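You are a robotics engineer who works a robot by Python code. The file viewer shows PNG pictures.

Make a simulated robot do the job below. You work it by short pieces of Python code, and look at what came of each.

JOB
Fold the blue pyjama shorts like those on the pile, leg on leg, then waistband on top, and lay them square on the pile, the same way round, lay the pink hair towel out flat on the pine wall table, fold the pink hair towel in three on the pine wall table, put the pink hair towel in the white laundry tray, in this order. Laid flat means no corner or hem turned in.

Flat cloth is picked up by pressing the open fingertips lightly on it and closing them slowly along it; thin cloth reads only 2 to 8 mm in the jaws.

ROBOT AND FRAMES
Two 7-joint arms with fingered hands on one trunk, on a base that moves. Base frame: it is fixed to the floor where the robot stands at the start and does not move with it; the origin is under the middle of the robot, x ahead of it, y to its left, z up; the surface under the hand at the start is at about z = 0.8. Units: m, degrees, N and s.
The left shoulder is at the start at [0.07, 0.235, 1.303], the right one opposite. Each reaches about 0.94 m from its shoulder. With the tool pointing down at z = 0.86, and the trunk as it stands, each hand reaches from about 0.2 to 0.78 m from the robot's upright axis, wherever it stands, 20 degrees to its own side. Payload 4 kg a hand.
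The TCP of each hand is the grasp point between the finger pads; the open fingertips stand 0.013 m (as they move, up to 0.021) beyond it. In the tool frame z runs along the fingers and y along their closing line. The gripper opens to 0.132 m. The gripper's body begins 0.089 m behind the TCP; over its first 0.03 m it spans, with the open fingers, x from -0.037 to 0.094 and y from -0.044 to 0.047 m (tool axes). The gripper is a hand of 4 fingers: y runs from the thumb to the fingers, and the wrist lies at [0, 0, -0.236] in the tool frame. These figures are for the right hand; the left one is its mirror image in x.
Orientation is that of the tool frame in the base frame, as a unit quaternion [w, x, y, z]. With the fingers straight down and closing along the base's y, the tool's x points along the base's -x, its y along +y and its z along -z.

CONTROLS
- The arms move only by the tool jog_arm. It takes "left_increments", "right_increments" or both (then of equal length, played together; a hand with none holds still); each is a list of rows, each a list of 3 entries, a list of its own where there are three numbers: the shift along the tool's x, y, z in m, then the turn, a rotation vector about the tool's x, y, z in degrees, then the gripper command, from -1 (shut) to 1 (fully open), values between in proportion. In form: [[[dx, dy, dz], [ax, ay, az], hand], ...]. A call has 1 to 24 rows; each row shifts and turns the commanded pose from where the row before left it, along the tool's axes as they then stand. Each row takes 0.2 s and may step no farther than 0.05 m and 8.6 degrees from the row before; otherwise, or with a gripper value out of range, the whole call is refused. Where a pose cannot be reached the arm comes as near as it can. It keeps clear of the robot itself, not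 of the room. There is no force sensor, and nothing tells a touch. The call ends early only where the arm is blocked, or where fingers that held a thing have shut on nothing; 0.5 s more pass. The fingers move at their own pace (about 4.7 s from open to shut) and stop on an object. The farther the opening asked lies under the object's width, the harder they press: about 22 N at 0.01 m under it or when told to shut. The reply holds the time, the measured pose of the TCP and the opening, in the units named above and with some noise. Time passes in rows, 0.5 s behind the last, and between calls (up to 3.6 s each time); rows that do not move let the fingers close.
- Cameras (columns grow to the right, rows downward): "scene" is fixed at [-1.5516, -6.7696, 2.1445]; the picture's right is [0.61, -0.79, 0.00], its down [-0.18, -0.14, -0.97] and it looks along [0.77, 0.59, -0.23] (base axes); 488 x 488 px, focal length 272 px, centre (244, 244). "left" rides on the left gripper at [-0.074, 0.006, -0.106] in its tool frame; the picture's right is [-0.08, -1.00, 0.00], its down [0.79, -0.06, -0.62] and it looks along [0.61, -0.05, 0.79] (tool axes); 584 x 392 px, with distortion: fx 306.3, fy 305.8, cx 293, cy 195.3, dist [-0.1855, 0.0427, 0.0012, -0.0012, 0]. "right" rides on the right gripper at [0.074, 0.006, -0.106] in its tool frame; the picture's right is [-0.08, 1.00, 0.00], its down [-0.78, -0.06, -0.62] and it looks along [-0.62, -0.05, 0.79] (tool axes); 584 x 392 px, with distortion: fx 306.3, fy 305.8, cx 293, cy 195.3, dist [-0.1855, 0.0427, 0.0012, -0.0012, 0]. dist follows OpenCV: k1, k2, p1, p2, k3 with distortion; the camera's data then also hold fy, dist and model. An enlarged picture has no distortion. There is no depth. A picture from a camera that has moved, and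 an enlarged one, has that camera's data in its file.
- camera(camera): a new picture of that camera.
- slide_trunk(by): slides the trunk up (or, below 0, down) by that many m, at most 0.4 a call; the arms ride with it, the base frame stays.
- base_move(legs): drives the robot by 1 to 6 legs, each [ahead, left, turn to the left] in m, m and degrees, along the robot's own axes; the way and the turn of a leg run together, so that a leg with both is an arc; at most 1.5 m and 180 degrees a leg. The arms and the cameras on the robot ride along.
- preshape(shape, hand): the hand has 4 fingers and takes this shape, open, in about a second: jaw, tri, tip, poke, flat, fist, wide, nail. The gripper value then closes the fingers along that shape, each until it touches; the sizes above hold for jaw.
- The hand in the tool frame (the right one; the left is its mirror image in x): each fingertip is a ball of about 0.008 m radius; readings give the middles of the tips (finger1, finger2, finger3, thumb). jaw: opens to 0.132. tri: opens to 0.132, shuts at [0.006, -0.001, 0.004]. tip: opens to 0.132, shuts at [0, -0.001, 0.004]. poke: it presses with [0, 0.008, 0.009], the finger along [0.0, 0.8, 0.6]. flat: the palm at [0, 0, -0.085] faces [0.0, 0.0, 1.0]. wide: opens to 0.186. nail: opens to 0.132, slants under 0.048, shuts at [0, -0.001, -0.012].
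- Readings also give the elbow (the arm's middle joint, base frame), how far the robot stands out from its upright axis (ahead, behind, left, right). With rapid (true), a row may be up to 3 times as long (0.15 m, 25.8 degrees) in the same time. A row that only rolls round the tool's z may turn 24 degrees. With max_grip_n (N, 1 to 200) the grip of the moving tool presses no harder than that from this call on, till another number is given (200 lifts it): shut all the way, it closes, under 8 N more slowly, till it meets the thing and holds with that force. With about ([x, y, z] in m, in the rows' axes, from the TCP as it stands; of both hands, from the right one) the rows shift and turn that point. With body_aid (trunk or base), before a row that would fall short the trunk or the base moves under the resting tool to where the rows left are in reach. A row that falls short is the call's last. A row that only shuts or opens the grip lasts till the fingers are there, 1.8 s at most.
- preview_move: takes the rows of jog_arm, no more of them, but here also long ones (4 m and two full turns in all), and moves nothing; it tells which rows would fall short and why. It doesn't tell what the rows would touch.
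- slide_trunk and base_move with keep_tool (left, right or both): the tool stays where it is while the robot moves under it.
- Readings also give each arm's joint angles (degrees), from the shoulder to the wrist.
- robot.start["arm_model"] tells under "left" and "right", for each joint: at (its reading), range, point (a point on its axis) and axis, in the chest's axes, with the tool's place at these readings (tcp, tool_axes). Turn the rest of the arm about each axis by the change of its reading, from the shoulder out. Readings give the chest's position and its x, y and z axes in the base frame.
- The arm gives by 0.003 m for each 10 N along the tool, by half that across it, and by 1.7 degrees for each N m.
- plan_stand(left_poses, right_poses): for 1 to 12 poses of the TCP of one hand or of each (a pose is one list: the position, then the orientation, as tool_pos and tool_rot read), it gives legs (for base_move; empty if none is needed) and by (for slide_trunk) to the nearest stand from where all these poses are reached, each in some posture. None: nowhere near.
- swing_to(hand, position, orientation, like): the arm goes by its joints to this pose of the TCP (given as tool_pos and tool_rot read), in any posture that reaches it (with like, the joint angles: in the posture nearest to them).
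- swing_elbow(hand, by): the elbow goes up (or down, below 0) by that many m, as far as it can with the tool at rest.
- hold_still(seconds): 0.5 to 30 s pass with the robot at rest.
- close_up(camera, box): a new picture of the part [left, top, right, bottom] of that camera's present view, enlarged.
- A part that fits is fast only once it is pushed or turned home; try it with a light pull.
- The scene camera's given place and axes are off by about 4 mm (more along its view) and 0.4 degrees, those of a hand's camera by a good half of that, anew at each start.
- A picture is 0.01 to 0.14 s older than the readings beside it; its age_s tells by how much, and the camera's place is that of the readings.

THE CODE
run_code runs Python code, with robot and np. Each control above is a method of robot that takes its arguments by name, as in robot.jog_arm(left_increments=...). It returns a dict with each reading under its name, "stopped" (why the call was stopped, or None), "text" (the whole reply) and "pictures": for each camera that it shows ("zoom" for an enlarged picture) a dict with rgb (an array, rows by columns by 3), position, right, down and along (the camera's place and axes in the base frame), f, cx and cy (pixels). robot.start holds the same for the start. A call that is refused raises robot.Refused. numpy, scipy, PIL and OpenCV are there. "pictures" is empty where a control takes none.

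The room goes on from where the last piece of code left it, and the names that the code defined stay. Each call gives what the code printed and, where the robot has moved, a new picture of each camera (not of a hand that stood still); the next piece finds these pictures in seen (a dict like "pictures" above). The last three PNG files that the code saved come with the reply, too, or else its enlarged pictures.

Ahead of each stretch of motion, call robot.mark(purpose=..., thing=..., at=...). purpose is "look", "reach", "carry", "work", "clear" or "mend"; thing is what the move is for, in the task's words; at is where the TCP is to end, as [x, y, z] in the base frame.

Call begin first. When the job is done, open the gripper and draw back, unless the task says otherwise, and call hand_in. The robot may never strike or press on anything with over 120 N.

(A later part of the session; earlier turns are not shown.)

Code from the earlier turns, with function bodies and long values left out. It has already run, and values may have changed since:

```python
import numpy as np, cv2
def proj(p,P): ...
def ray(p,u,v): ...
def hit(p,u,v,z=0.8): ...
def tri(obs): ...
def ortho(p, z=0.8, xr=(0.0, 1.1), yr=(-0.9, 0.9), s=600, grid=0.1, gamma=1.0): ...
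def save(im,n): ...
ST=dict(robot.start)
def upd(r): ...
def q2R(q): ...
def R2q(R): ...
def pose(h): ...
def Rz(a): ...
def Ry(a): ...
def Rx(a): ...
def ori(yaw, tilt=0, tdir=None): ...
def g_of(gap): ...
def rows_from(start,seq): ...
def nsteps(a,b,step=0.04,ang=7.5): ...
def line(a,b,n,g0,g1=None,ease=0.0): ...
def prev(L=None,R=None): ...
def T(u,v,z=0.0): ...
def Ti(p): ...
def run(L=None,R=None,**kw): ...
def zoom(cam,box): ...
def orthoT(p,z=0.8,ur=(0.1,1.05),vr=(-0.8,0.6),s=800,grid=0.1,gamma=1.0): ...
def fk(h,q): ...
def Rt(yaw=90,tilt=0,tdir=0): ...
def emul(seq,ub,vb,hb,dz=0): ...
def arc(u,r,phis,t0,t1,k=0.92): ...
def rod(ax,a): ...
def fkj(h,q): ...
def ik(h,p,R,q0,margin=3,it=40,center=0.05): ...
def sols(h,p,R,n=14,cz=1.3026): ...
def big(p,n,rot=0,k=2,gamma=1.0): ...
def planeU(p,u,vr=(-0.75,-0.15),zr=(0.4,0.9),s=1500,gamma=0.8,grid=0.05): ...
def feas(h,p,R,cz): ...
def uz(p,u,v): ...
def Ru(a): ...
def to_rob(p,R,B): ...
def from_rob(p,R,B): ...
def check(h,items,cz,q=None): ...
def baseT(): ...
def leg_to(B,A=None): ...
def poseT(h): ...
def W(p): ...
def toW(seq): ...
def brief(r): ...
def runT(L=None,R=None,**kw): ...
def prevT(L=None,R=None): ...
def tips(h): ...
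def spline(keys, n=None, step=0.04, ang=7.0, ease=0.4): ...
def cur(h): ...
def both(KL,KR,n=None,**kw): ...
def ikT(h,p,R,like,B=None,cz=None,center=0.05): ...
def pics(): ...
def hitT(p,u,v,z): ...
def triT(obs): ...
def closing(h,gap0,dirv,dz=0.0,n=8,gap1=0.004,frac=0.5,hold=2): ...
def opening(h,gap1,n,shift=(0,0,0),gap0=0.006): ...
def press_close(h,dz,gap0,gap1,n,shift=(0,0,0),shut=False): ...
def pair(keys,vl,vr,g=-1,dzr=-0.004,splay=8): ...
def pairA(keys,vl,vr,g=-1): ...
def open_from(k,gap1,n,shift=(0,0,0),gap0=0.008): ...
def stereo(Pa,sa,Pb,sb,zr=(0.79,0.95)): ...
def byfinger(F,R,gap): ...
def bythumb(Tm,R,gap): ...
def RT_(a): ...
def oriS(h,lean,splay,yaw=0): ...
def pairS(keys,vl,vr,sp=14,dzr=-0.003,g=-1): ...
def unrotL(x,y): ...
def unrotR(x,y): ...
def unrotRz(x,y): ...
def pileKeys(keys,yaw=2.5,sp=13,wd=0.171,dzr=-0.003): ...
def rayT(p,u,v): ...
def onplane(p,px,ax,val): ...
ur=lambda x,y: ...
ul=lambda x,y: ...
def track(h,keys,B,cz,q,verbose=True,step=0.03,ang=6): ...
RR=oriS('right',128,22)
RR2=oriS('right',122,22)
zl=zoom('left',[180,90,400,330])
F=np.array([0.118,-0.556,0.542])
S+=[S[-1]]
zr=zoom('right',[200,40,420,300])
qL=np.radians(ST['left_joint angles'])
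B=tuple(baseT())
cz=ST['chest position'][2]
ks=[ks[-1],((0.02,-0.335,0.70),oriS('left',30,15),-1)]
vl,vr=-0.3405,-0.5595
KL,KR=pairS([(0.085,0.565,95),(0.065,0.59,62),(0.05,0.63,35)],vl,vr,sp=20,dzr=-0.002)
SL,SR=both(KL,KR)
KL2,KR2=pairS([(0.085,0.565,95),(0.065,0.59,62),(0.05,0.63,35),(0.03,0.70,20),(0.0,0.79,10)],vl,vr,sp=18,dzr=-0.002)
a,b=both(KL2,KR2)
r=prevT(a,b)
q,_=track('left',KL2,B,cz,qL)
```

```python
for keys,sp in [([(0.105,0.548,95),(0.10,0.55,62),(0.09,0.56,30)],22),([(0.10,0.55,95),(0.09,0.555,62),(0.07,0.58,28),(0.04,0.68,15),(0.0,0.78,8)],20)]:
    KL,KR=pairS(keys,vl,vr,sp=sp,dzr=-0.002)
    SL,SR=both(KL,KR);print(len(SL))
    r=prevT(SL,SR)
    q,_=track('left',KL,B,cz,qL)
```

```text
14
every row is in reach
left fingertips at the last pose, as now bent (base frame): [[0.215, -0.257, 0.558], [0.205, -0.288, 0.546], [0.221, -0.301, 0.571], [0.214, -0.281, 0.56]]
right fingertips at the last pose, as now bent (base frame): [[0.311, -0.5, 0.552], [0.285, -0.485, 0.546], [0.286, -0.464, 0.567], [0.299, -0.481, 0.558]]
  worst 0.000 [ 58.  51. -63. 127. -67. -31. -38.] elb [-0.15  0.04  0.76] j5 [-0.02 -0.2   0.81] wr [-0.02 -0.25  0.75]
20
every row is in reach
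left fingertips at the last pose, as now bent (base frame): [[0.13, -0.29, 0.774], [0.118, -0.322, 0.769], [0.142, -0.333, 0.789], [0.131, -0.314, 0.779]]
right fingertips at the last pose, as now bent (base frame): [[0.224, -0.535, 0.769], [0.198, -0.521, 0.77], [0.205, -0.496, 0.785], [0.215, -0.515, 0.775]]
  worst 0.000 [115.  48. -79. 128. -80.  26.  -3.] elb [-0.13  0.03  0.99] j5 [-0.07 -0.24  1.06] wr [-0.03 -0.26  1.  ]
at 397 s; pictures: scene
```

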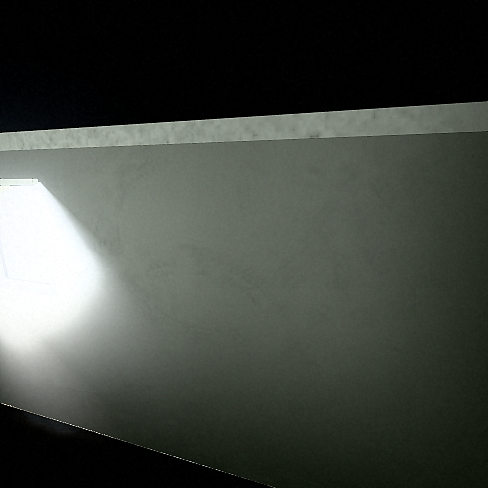

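```python
robot.mark(purpose='carry',thing='pink hair towel',at=W((0.0,-0.45,1.17)))
r=runT(SL,SR)
if not r['stopped']:
    r=upd(robot.slide_trunk(by=0.39));print(r['stopped'],ST['chest position'],poseT('left')[0],poseT('right')[0],ST['left_finger_gap'],ST['right_finger_gap'])
PL,PR=pics()
big(PR,'r.png',-90,gamma=0.7);big(PL,'l.png',90,gamma=0.7)
```

```text
t 401.8 stopped None
  left uvz [ 5.000e-04 -3.404e-01  7.817e-01] z-axis [ 0.136 -0.341 -0.93 ] y-axis [-0.99  -0.004 -0.143] gap 0.0 q [125.0, 49.3, -90.3, 129.1, -72.6, 28.1, -0.8] elb [-0.15  0.03  1.02]
  right uvz [ 6.000e-04 -5.592e-01  7.793e-01] z-axis [ 0.13   0.335 -0.933] y-axis [-0.991  0.006 -0.136] gap 0.0 q [127.0, 50.4, -93.1, 129.2, -71.7, 28.9, -2.0] elb [-0.16 -0.93  1.02]
  base [-0.424 -0.448  0.2  ] chest z 0.8731
None [-0.2212, -0.5693, 1.2613] [ 1.75537346e-04 -3.40456486e-01  1.17040000e+00] [-1.00883132e-04 -5.59503065e-01  1.16870000e+00] 0.0 0.0
at 408 s; pictures: scene, right, left, r.png, l.png
```

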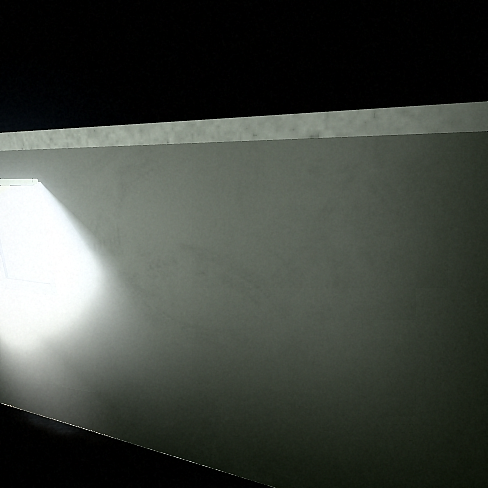

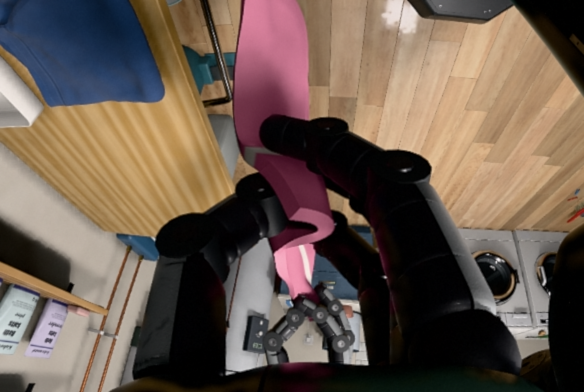

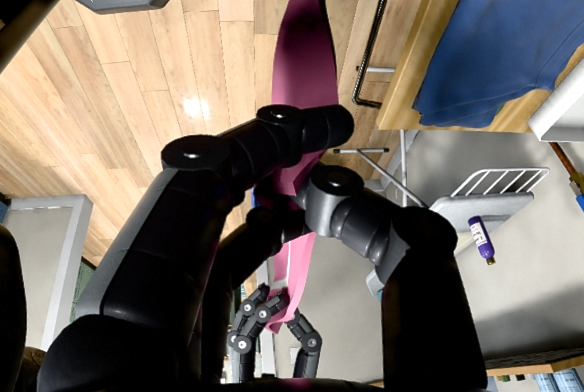

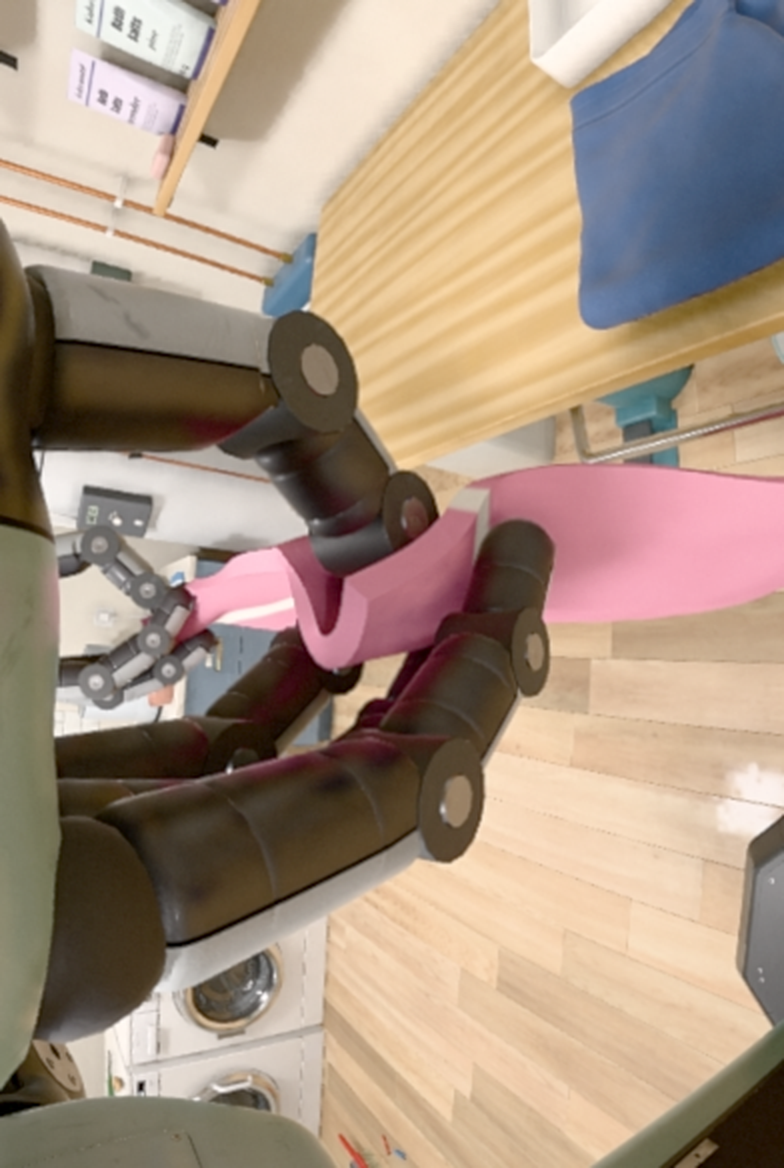

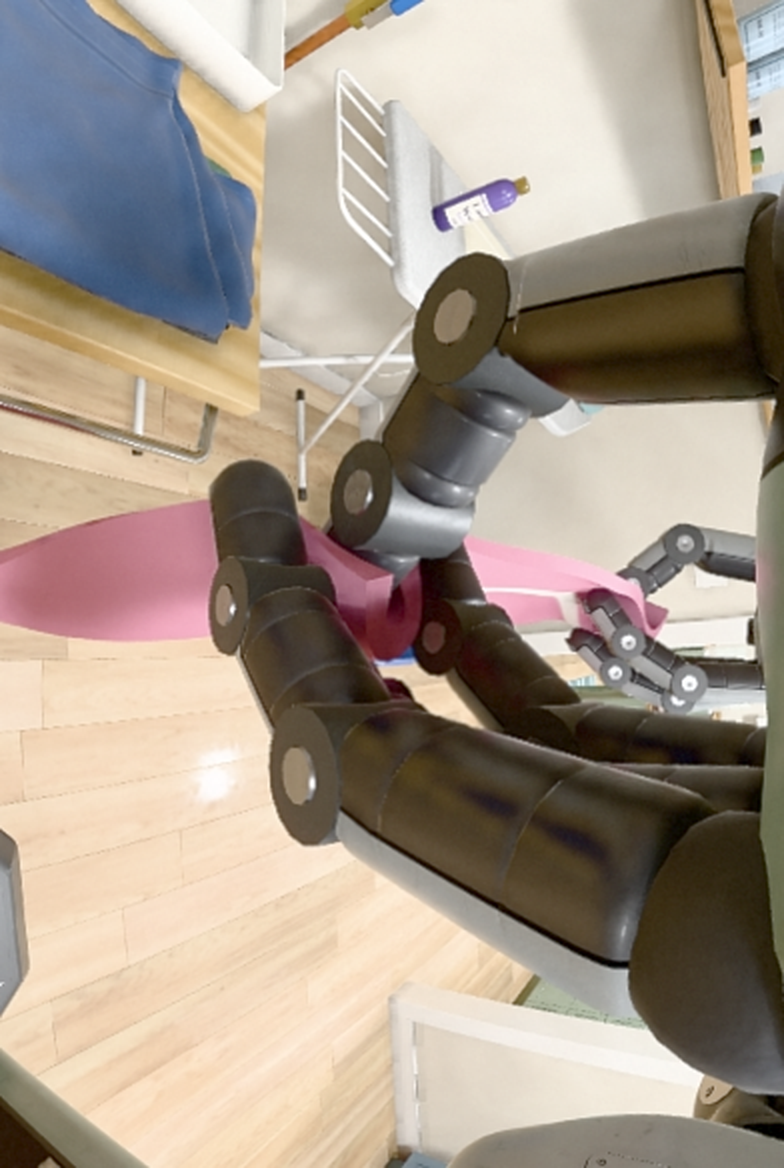

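```python
zl=zoom('left',[220,80,400,260]);big(zl,'z2.png',90,gamma=0.6)
zr=zoom('right',[200,90,380,270]);big(zr,'z.png',-90,gamma=0.6)
print(np.array(ST['left_fingertips']),np.array(ST['right_fingertips']))
qL=np.radians(ST['left_joint angles'])
for cz in(1.26,1.20):
  for bu in(-0.05,-0.02,0.01):
    B=(bu,0,0);print('cz',cz,'base',bu)
    k0=((bu+0.424,0.11,cz-0.09),oriS('left',8,20),0)
    k1=((0.6,0.11,0.96),oriS('left',20,16),0)
    k2=((0.80,0.11,0.835),oriS('left',28,14),0)
    k3=((0.6,0.11,0.95),oriS('left',15,8),0)
    k4=((0.315,0.11,0.815),oriS('left',0,0),0)
    k5=((0.21,0.11,0.84),oriS('left',0,10),0)
    k6=((0.50,0.11,0.84),oriS('left',0,10),0)
    k7=((0.675,0.11,0.815),oriS('left',0,0),0)
    q=qL
    for ks in([k0,k1,k2],[k2,k3,k4],[k4,k5],[k5,k6,k7]):
        q,_=track('left',ks,B,cz,q)
```

```text
[[-0.0231 -0.0111 -0.0013]
 [ 0.      0.0145  0.0086]
 [ 0.0233 -0.0066  0.0014]
 [ 0.0003 -0.001  -0.0002]] [[ 0.0233 -0.0065  0.0021]
 [ 0.0003  0.0136  0.0088]
 [-0.0227 -0.005   0.003 ]
 [-0.0006 -0.0032  0.0027]]
cz 1.26 base -0.05
  worst 0.007 [  75.   -6. -144.    6.  -20.   37.  -33.] elb [0.35 0.18 1.15] j5 [0.62 0.16 1.08] wr [0.68 0.17 1.04]
  worst 0.215 [  64.  -20. -144.    5.  -81.   49.  -59.] elb [0.3 0.1 1.1] j5 [0.54 0.01 0.99] wr [0.55 0.06 0.93]
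  worst 0.300 [  59.  -20. -144.    5.  -81.   58.  -64.] elb [0.28 0.1  1.08] j5 [0.51 0.01 0.94] wr [0.52 0.06 0.89]
  worst 0.282 [  81.  -11. -144.   14.  -58.   48.  -45.] elb [0.35 0.15 1.18] j5 [0.61 0.07 1.11] wr [0.65 0.11 1.06]
cz 1.26 base -0.02
  worst 0.000 [  80.    7. -110.   30.  -38.   11.  -59.] elb [0.39 0.25 1.19] j5 [0.65 0.17 1.1 ] wr [0.69 0.17 1.04]
  worst 0.000 [  87.   27. -115.  126.  -69.  -18.    7.] elb [0.37 0.37 1.23] j5 [0.34 0.11 1.13] wr [0.31 0.11 1.05]
  worst 0.024 [ 65.  38. -97. 141. -81. -30.   9.] elb [0.31 0.42 1.13] j5 [0.27 0.15 1.12] wr [0.23 0.14 1.06]
  worst 0.008 [  84.   -8. -141.   24.  -58.   41.  -43.] elb [0.39 0.17 1.2 ] j5 [0.64 0.08 1.11] wr [0.67 0.11 1.05]
cz 1.26 base 0.01
  worst 0.000 [  81.   16. -108.   49.  -39.    2.  -56.] elb [0.42 0.3  1.2 ] j5 [0.66 0.18 1.1 ] wr [0.69 0.17 1.04]
  worst 0.000 [  87.   25. -117.  131.  -69.  -21.   13.] elb [0.4  0.36 1.23] j5 [0.34 0.1  1.12] wr [0.31 0.11 1.05]
  worst 0.040 [  63.   35. -100.  141.  -81.  -32.   12.] elb [0.35 0.41 1.12] j5 [0.29 0.13 1.11] wr [0.24 0.13 1.05]
  worst 0.025 [  84.    2. -113.   38.  -71.   14.  -51.] elb [0.42 0.22 1.21] j5 [0.66 0.1  1.13] wr [0.67 0.11 1.05]
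cz 1.2 base -0.05
  worst 0.000 [  85.   -1. -129.   18.  -34.   30.  -47.] elb [0.36 0.2  1.15] j5 [0.63 0.16 1.09] wr [0.69 0.17 1.04]
  worst 0.000 [  98.   28. -114.  128.  -69.   -7.    8.] elb [0.34 0.37 1.23] j5 [0.32 0.11 1.13] wr [0.31 0.11 1.05]
  worst 0.036 [ 78.  38. -93. 141. -81. -12.  11.] elb [0.31 0.42 1.14] j5 [0.27 0.14 1.13] wr [0.25 0.14 1.06]
  worst 0.018 [  86.  -12. -144.   13.  -65.   50.  -50.] elb [0.35 0.15 1.15] j5 [0.62 0.07 1.1 ] wr [0.66 0.11 1.05]
cz 1.2 base -0.02
  worst 0.000 [  87.   11. -110.   41.  -42.   10.  -55.] elb [0.39 0.28 1.17] j5 [0.65 0.18 1.1 ] wr [0.69 0.17 1.04]
  worst 0.000 [  98.   27. -115.  133.  -69.   -9.   13.] elb [0.37 0.37 1.23] j5 [0.33 0.11 1.13] wr [0.31 0.11 1.05]
  worst 0.056 [ 77.  34. -95. 141. -81. -13.  14.] elb [0.35 0.41 1.13] j5 [0.29 0.13 1.12] wr [0.27 0.12 1.05]
  worst 0.038 [  89.   -6. -127.   26.  -71.   32.  -53.] elb [0.39 0.18 1.18] j5 [0.65 0.08 1.12] wr [0.67 0.11 1.05]
cz 1.2 base 0.01
  worst 0.000 [  88.   18. -108.   56.  -43.    2.  -52.] elb [0.42 0.32 1.18] j5 [0.65 0.18 1.1 ] wr [0.69 0.17 1.04]
  worst 0.000 [  98.   25. -116.  138.  -69.  -11.   19.] elb [0.41 0.36 1.23] j5 [0.33 0.1  1.13] wr [0.31 0.11 1.05]
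  worst 0.074 [ 76.  30. -98. 141. -81. -14.  18.] elb [0.39 0.38 1.12] j5 [0.31 0.11 1.11] wr [0.28 0.11 1.04]
  worst 0.057 [  92.    5. -115.   47.  -72.   18.  -45.] elb [0.43 0.24 1.2 ] j5 [0.66 0.09 1.13] wr [0.67 0.11 1.05]
at 411 s; pictures: z2.png, z.png
```

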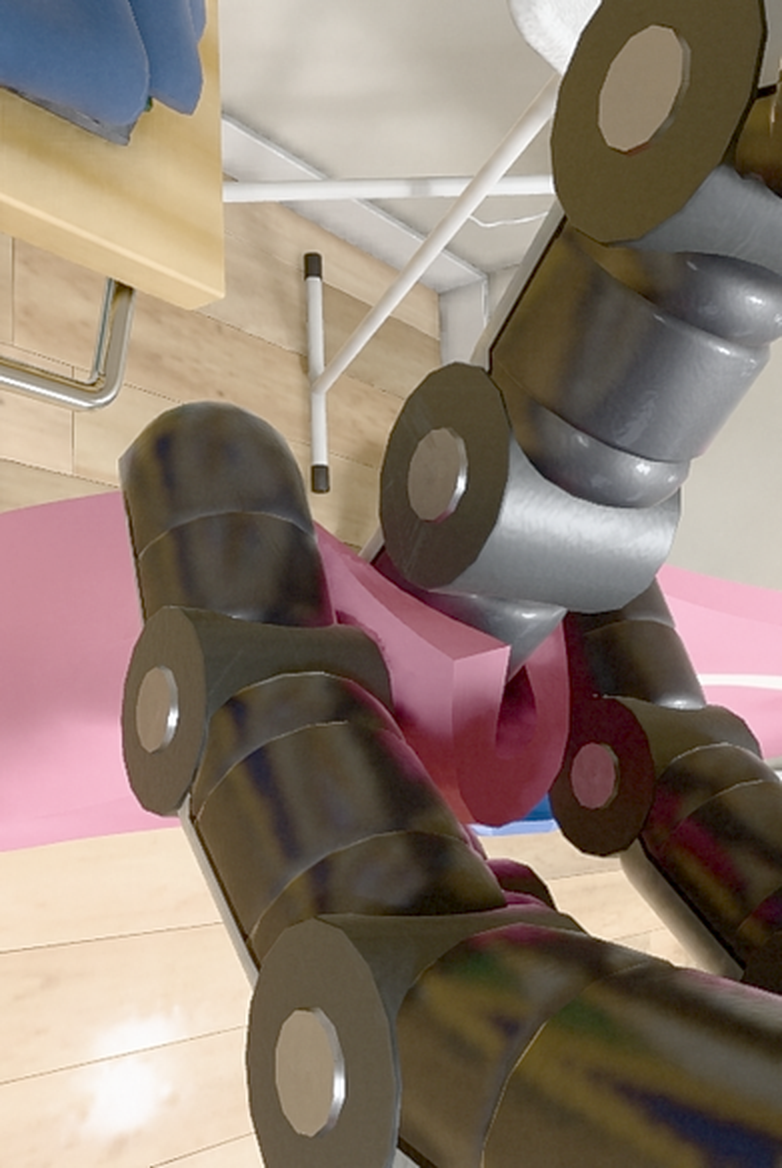

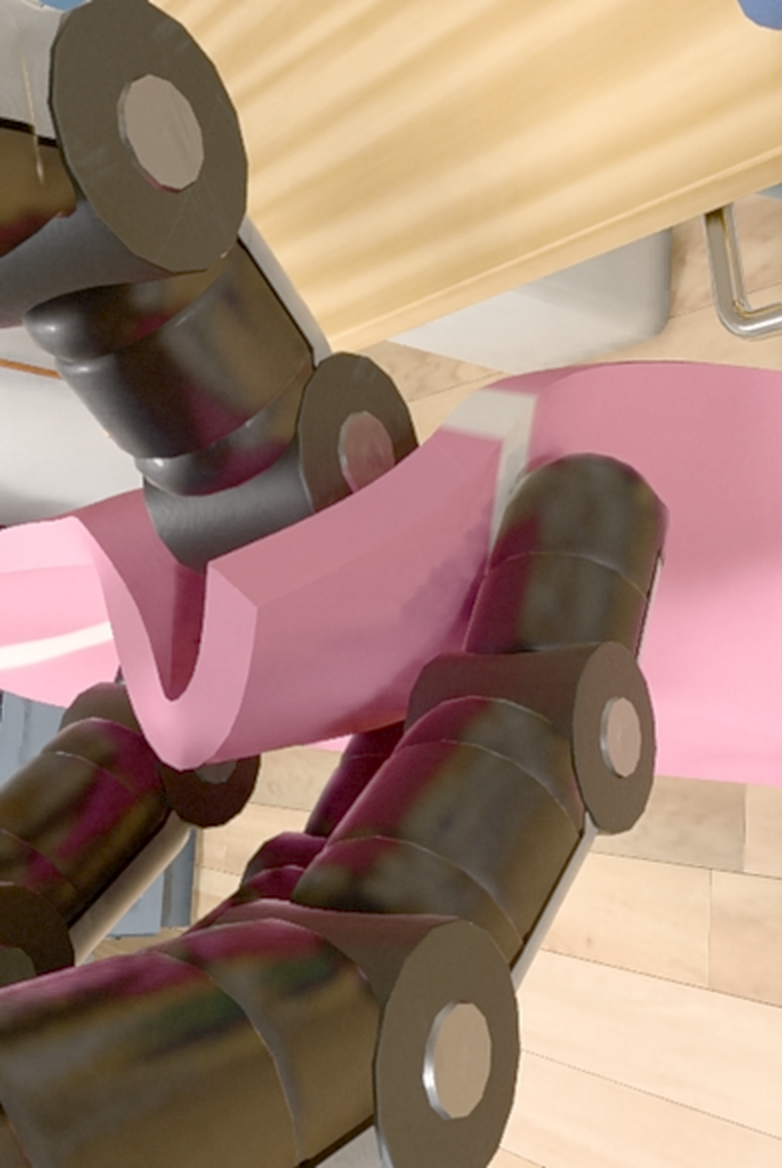

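```python
robot.mark(purpose='carry',thing='pink hair towel',at=W((0.42,0.0,1.17)))
A1=(-0.33,0.002,0);A2=(-0.01,0.002,0)
r=upd(robot.base_move(legs=[leg_to(A1),leg_to(A2,A1)]))
print(r['stopped'],baseT(),poseT('left')[0],poseT('right')[0],ST['left_finger_gap'],ST['right_finger_gap'])
PL,PR=pics()
big(PR,'r.png',-90,gamma=0.7);big(PL,'l.png',90,gamma=0.7)
a=orthoT(PL,0.803,(0.1,1.0),(-0.5,0.5),780,0.1,0.7);b=orthoT(PR,0.803,(0.1,1.0),(-0.5,0.5),780,0.1,0.7)
save(np.hstack([a,b]),'o.png')
```

```text
None [-0.00567362  0.002508   -0.2       ] [0.42096435 0.10440646 1.1709    ] [ 0.41914731 -0.11444909  1.169     ] 0.0 0.0
at 417 s; pictures: scene, right, left, r.png, l.png, o.png
```

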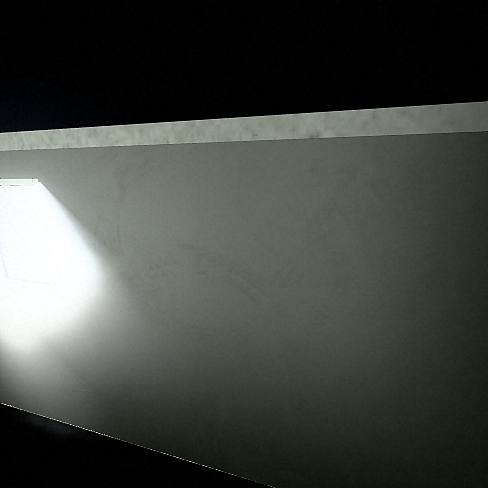

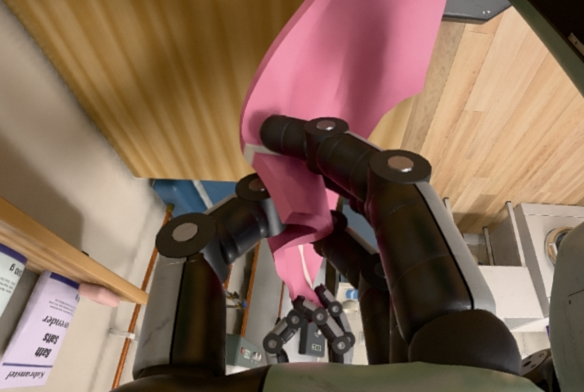

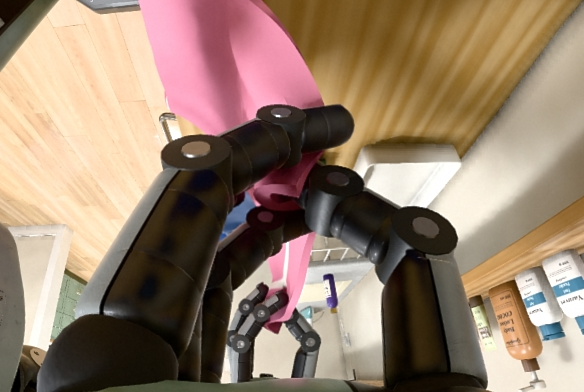

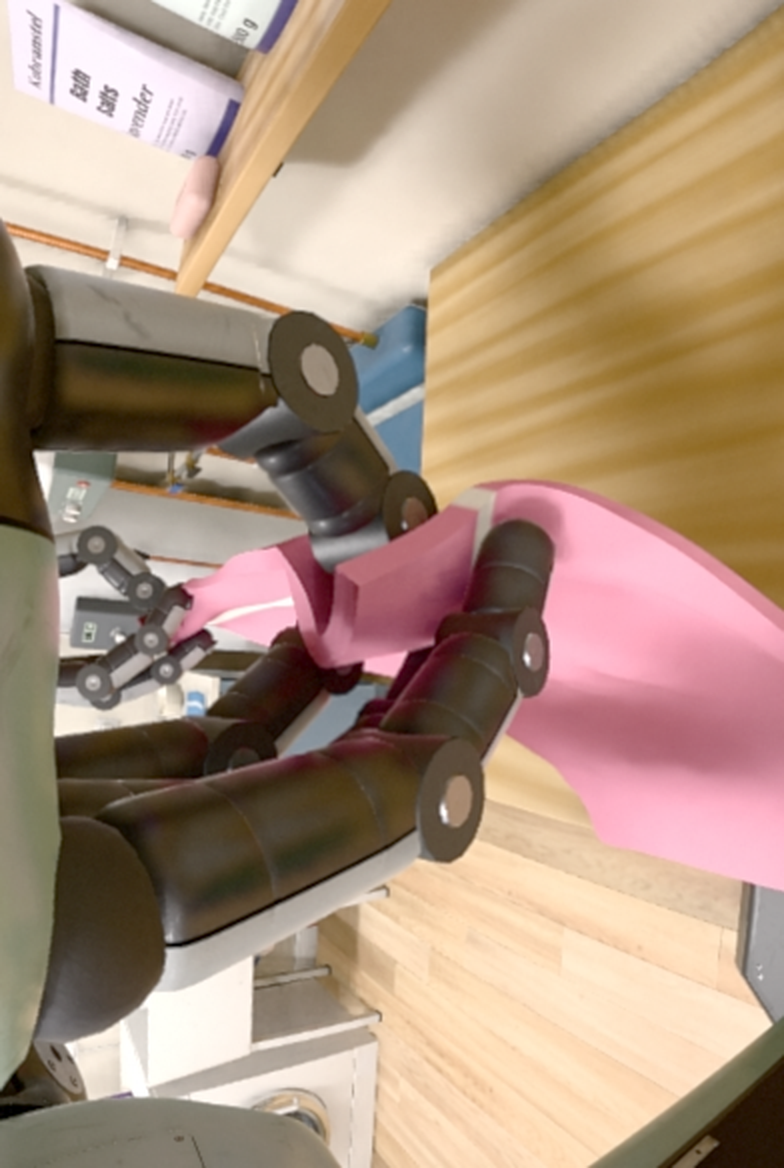

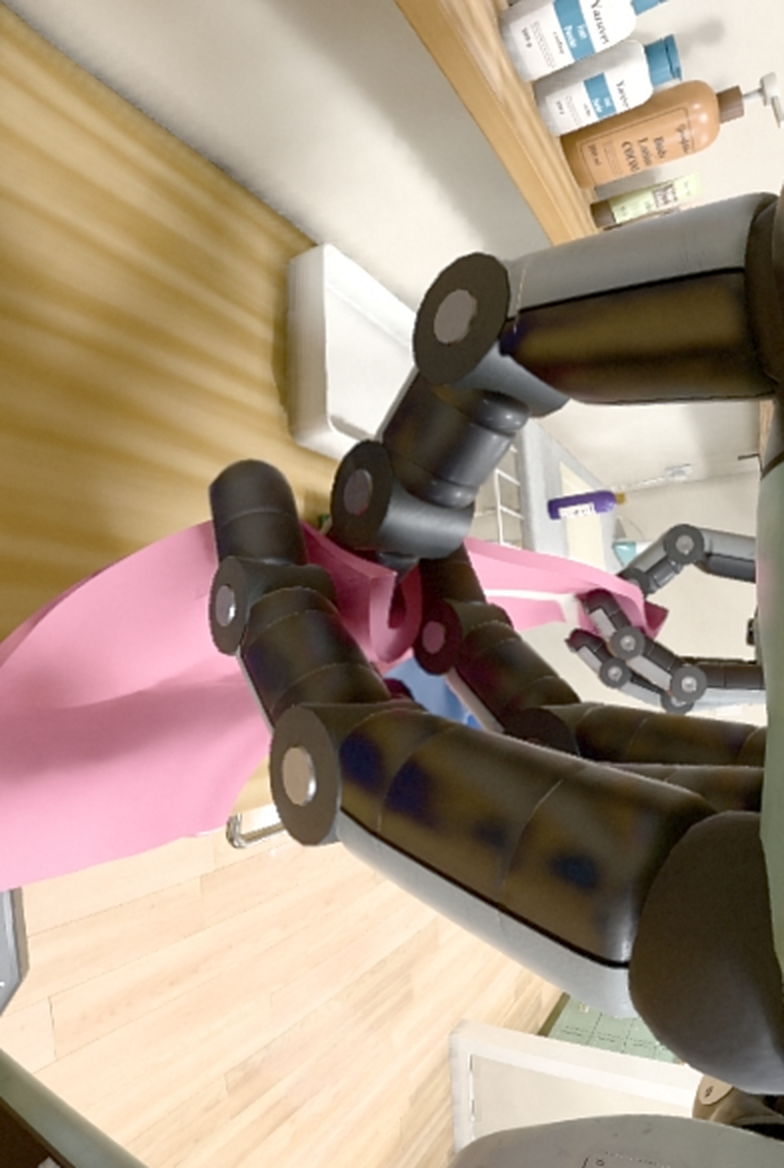

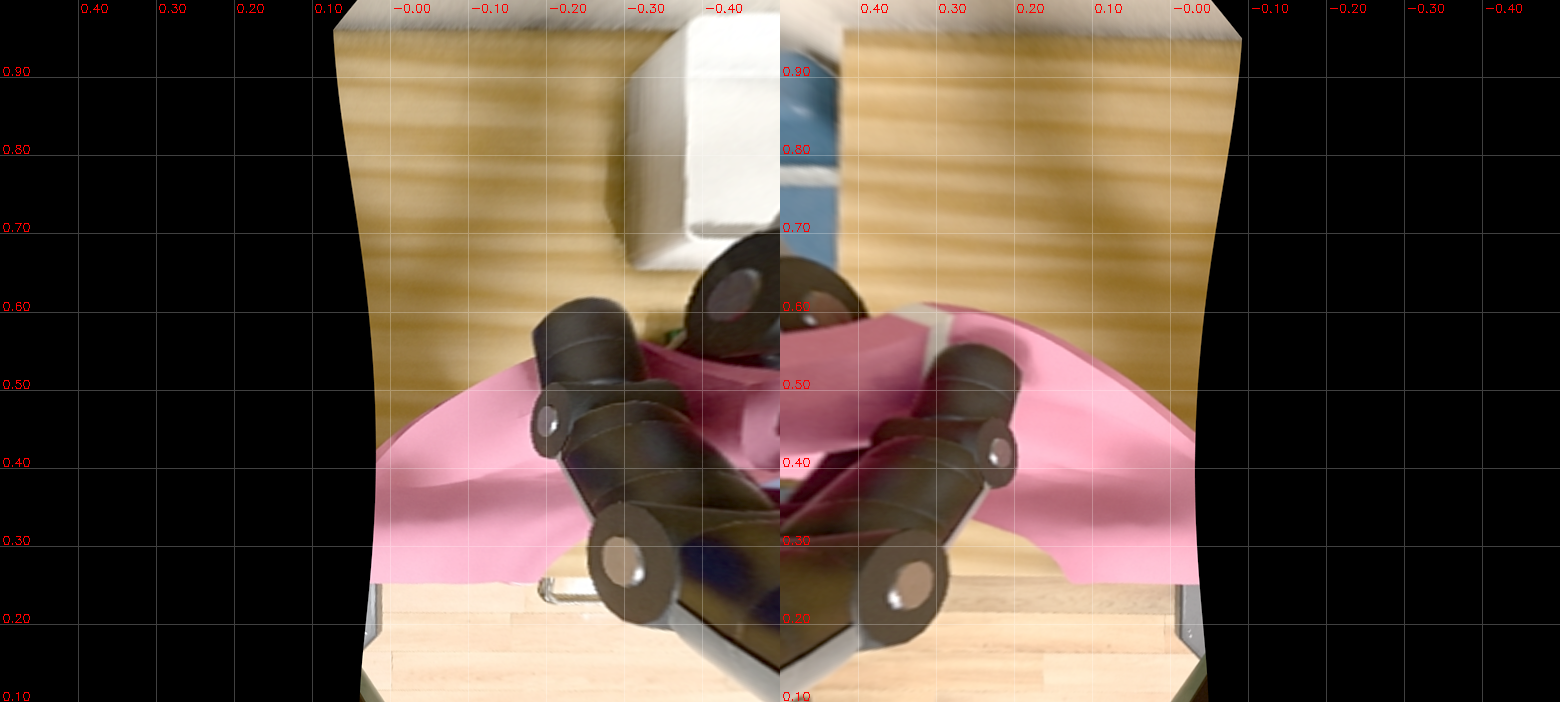

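```python
robot.mark(purpose='carry',thing='pink hair towel',at=W((0.735,-0.01,0.88)))
vl,vr=0.100,-0.1195
KL,KR=pairS([(0.51,1.10,12),(0.61,0.995,17),(0.69,0.915,20),(0.735,0.88,21)],vl,vr,sp=15,dzr=-0.003)
SL,SR=both(KL,KR,n=16)
r=prevT(SL,SR)
if 'every row' in r['text']:
    r=runT(SL,SR)
PL,PR=pics()
big(PR,'r.png',-90,gamma=0.7);big(PL,'l.png',90,gamma=0.7)
a=orthoT(PL,0.806,(0.15,1.0),(-0.4,0.4),900,0.1,0.7);b=orthoT(PR,0.806,(0.15,1.0),(-0.4,0.4),900,0.1,0.7)
save(np.hstack([a,b]),'o.png')
```

```text
every row is in reach
left fingertips at the last pose, as now bent (base frame): [[0.645, 0.393, 0.88], [0.633, 0.361, 0.867], [0.655, 0.349, 0.888], [0.643, 0.368, 0.881]]
right fingertips at the last pose, as now bent (base frame): [[0.741, 0.148, 0.872], [0.715, 0.163, 0.865], [0.72, 0.187, 0.882], [0.728, 0.167, 0.876]]
t 420.9 stopped None
  left uvz [0.7342 0.0989 0.883 ] z-axis [ 0.34  -0.262 -0.903] y-axis [-0.936 -0.002 -0.351] gap 0.0 q [91.5, 21.7, -112.5, 66.8, -44.9, 4.7, -42.6] elb [0.4  0.34 1.26]
  right uvz [ 0.7347 -0.1181  0.8786] z-axis [ 0.341  0.26  -0.903] y-axis [-0.936  0.004 -0.352] gap 0.0 q [92.0, 23.0, -114.5, 66.9, -43.2, 6.1, -43.4] elb [ 0.4  -0.34  1.26]
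  base [-0.006  0.002 -0.2  ] chest z 1.261
at 421 s; pictures: scene, right, left, r.png, l.png, o.png
```

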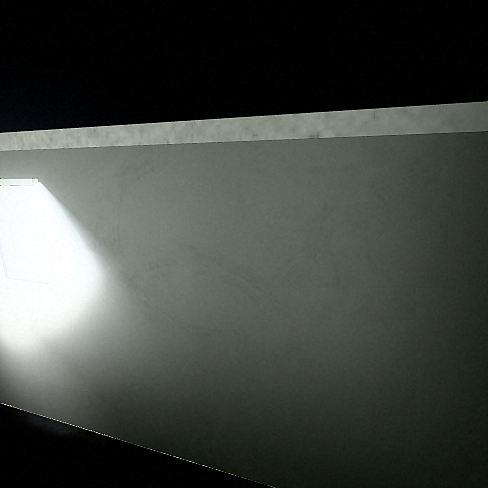

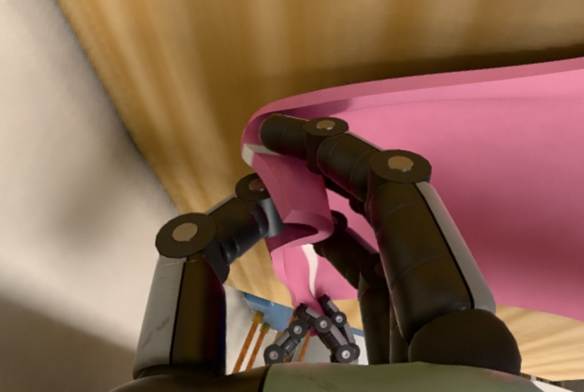

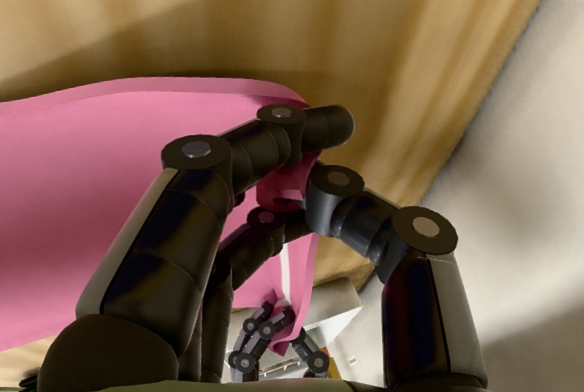

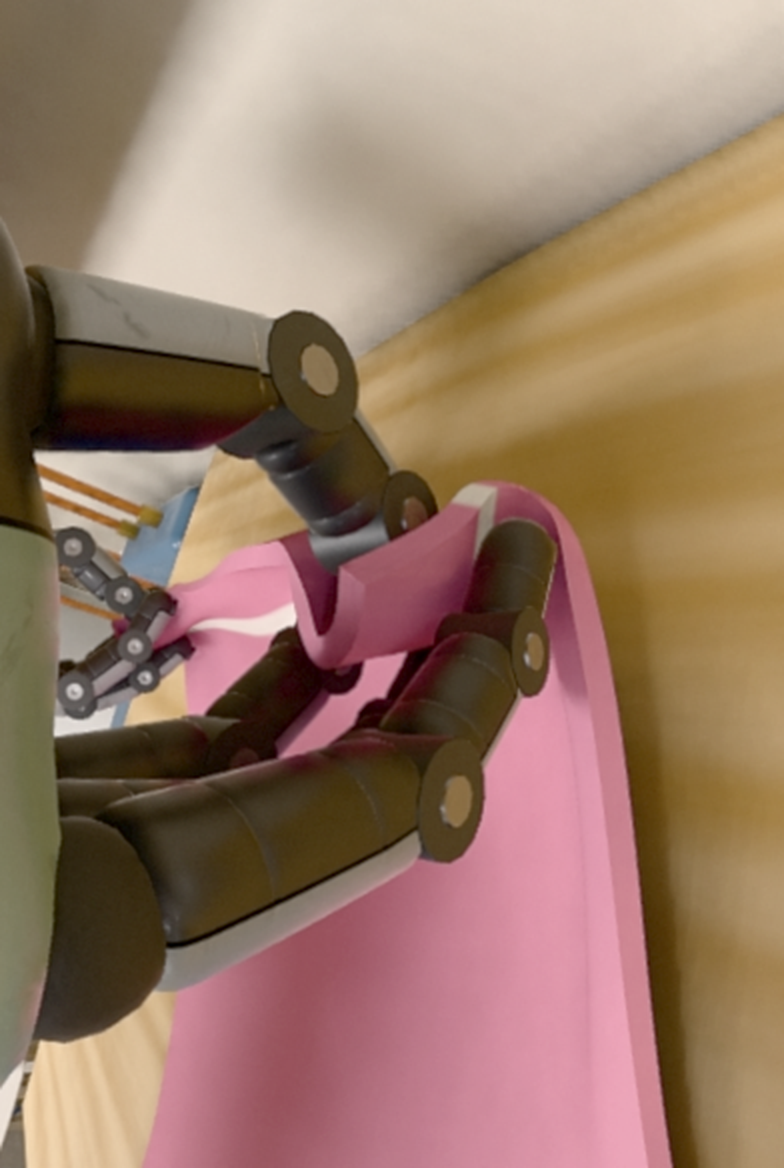

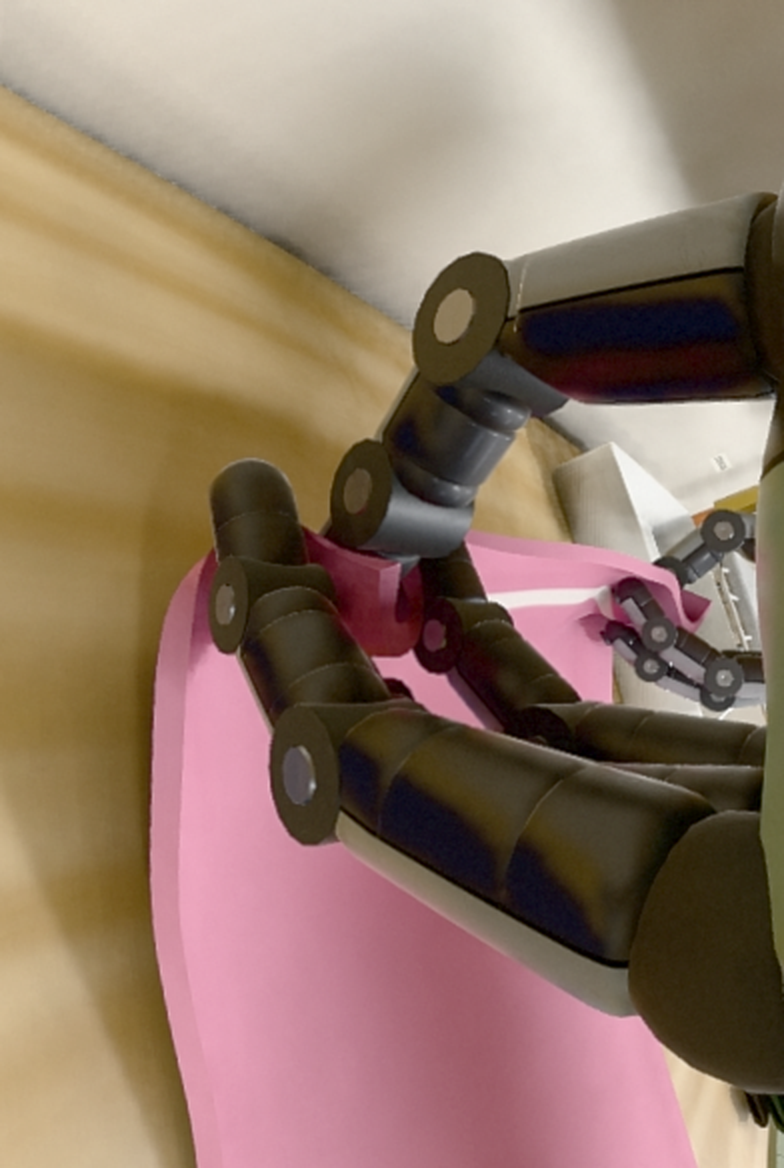

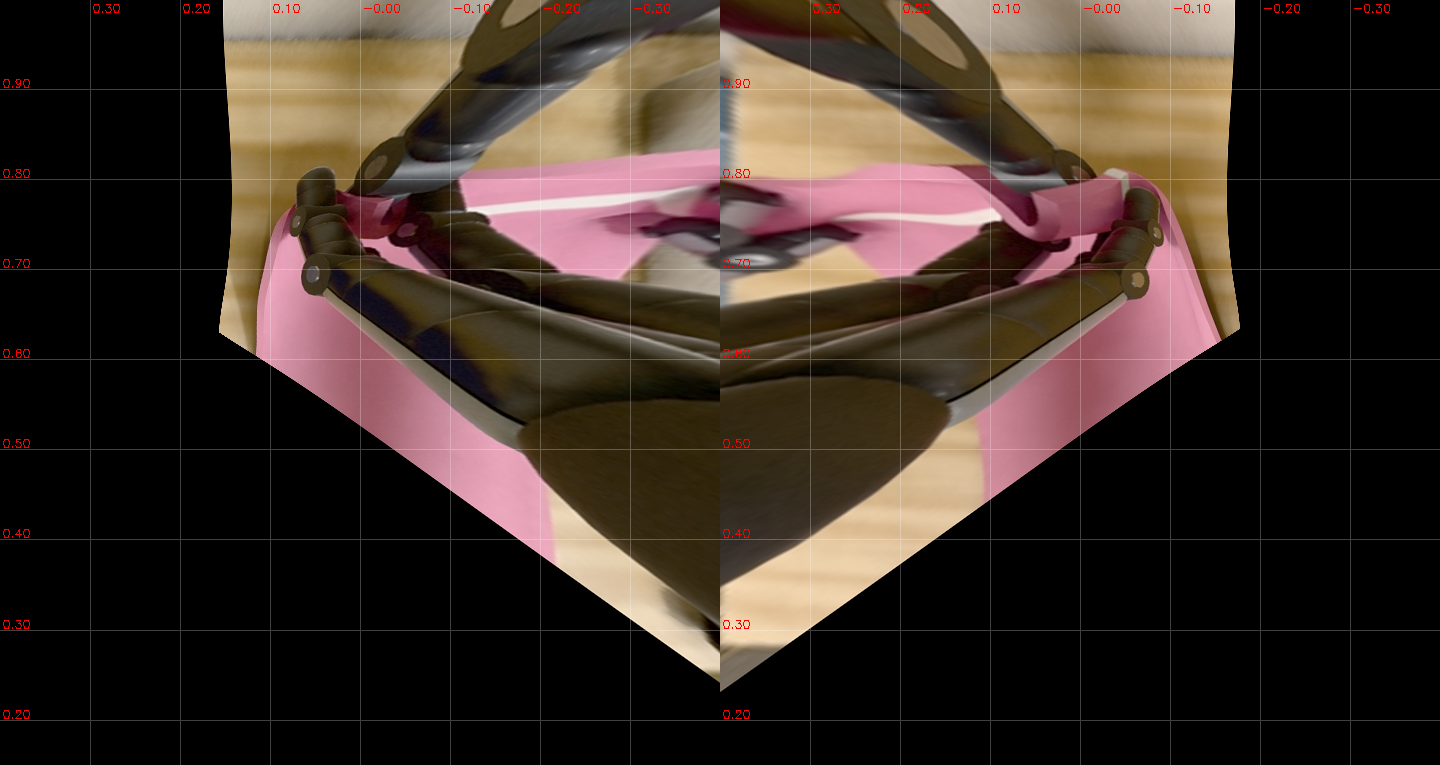

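```python
robot.mark(purpose='carry',thing='pink hair towel',at=W((0.75,-0.01,0.836)))
KL,KR=pairS([(0.745,0.855,21),(0.75,0.838,21)],vl,vr,sp=13,dzr=-0.003)
SL,SR=both(KL,KR,n=4)
SS={'left':SL,'right':SR}
for h in SS:
    p,R,_=SS[h][-1]
    F=p+R@np.array([0,0.013,0.007])
    for gp,du,dz in [(0.008,0,0),(0.014,0,0),(0.02,0.001,0),(0.026,0.004,0),(0.032,0.010,0),(0.038,0.019,0),(0.044,0.03,0),(0.048,0.041,0),(0.05,0.051,0.001),(0.05,0.058,0.004)]:
        SS[h].append(byfinger(F+[du,0,dz],R,gp))
    print(h,np.round(F,3),np.round(SS[h][-1][0],3))
r=prevT(SS['left'],SS['right'])
if 'every row' in r['text']:
    r=runT(SS['left'],SS['right'])
PL,PR=pics()
big(PR,'r.png',-90,gamma=0.7);big(PL,'l.png',90,gamma=0.7)
```

```text
left [0.74  0.098 0.827] [0.827 0.1   0.847]
right [ 0.74  -0.118  0.824] [ 0.827 -0.119  0.844]
left hand would fall short: row 14 (row 14: joint 3 at its end (1 is at the shoulder); short by 0.008 m and 0.0 degrees; another posture of the arm reaches the last pose; with body_aid the robot looks for a place from which the rows are in reach)
right hand would fall short: row 14 (row 14: joint 3 at its end (1 is at the shoulder); short by 0.007 m and 0.0 degrees; another posture of the arm reaches the last pose; with body_aid the robot looks for a place from which the rows are in reach)
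left fingertips at the last pose, as now bent (base frame): [[0.731, 0.429, 0.846], [0.72, 0.398, 0.833], [0.742, 0.384, 0.853], [0.73, 0.404, 0.847]]
right fingertips at the last pose, as now bent (base frame): [[0.827, 0.181, 0.84], [0.801, 0.196, 0.832], [0.806, 0.222, 0.848], [0.815, 0.201, 0.843]]
at 421 s; pictures: scene, r.png, l.png
```

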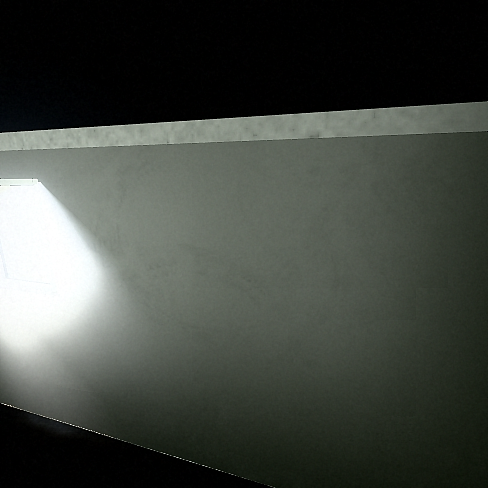

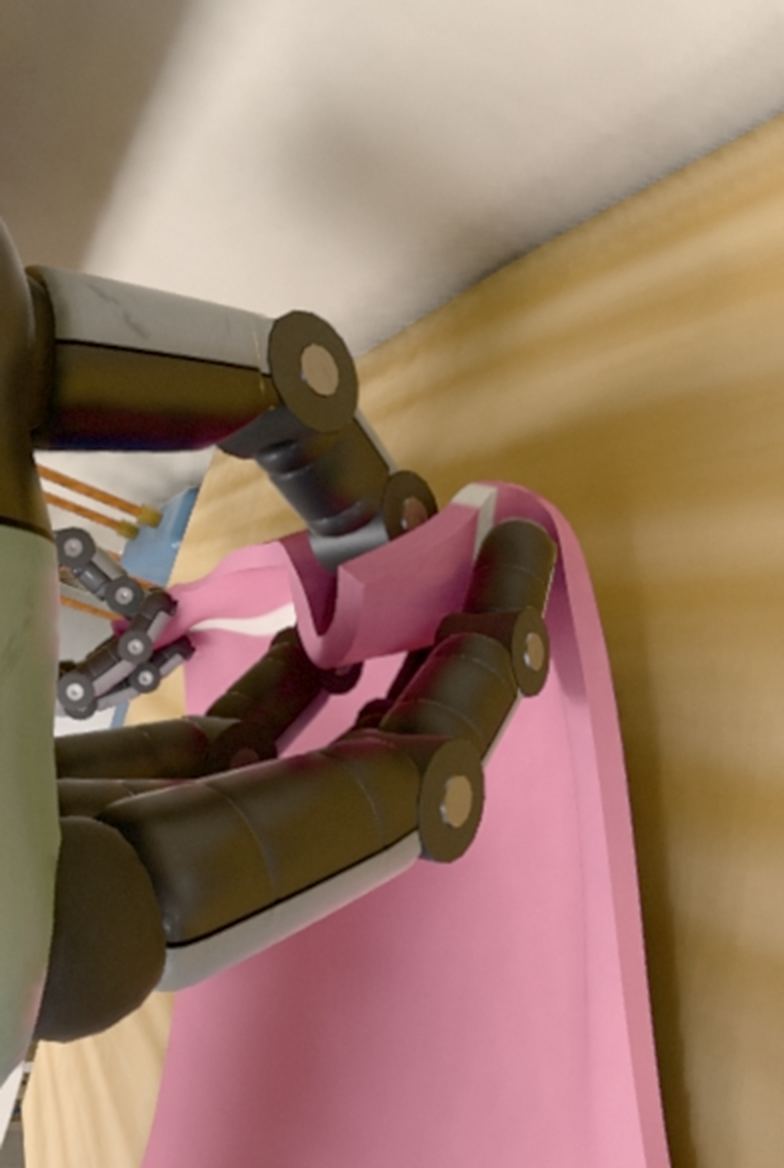

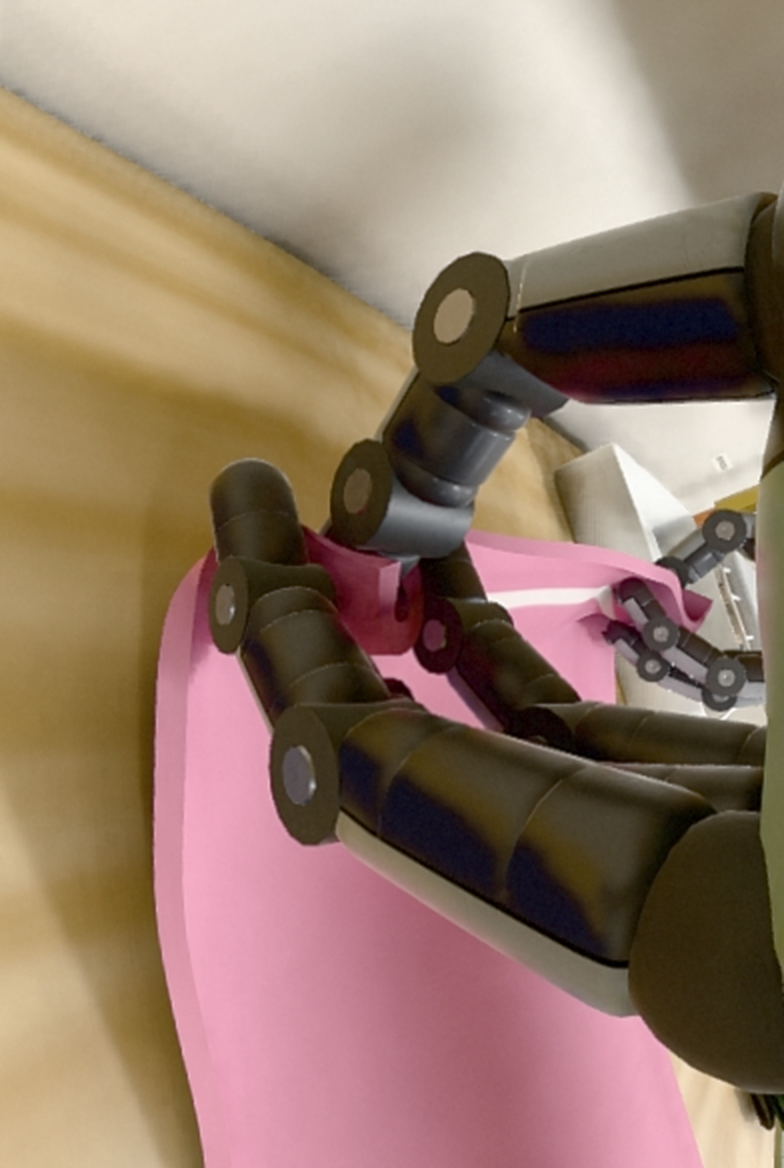

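```python
KL,KR=pairS([(0.745,0.855,21),(0.75,0.838,22)],vl,vr,sp=13,dzr=-0.003)
SL,SR=both(KL,KR,n=4)
SS={'left':SL,'right':SR}
for h in SS:
    p,R,_=SS[h][-1]
    F=p+R@np.array([0,0.013,0.007])
    for gp,du,dz in [(0.008,0,0),(0.014,0,0),(0.02,0.001,0),(0.026,0.004,0),(0.032,0.010,0),(0.037,0.018,0),(0.04,0.026,0),(0.04,0.033,0)]:
        SS[h].append(byfinger(F+[du,0,dz],R,gp))
    print(h,np.round(F,3),np.round(SS[h][-1][0],3))
r=prevT(SS['left'],SS['right'])
if 'every row' in r['text']:
    r=runT(SS['left'],SS['right'])
PL,PR=pics()
big(PR,'r.png',-90,gamma=0.7);big(PL,'l.png',90,gamma=0.7)
```

```text
left [0.741 0.098 0.827] [0.798 0.1   0.842]
right [ 0.741 -0.118  0.824] [ 0.798 -0.119  0.839]
every row is in reach
left fingertips at the last pose, as now bent (base frame): [[0.704, 0.418, 0.84], [0.693, 0.387, 0.826], [0.714, 0.373, 0.847], [0.702, 0.393, 0.84]]
right fingertips at the last pose, as now bent (base frame): [[0.8, 0.17, 0.834], [0.774, 0.185, 0.826], [0.779, 0.21, 0.842], [0.788, 0.19, 0.837]]
t 425.1 stopped None
  left uvz [0.7973 0.101  0.8408] z-axis [ 0.373 -0.223 -0.9  ] y-axis [-0.924 -0.002 -0.383] gap 0.0407 q [84.3, 7.2, -116.9, 36.5, -41.2, 14.7, -50.3] elb [0.41 0.25 1.21]
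  right uvz [ 0.7963 -0.1195  0.838 ] z-axis [ 0.368  0.229 -0.901] y-axis [-0.925 -0.004 -0.379] gap 0.0378 q [84.6, 8.7, -118.7, 37.0, -39.8, 16.7, -50.7] elb [ 0.41 -0.26  1.21]
  base [-0.006  0.003 -0.2  ] chest z 1.261
at 425 s; pictures: scene, right, left, r.png, l.png
```

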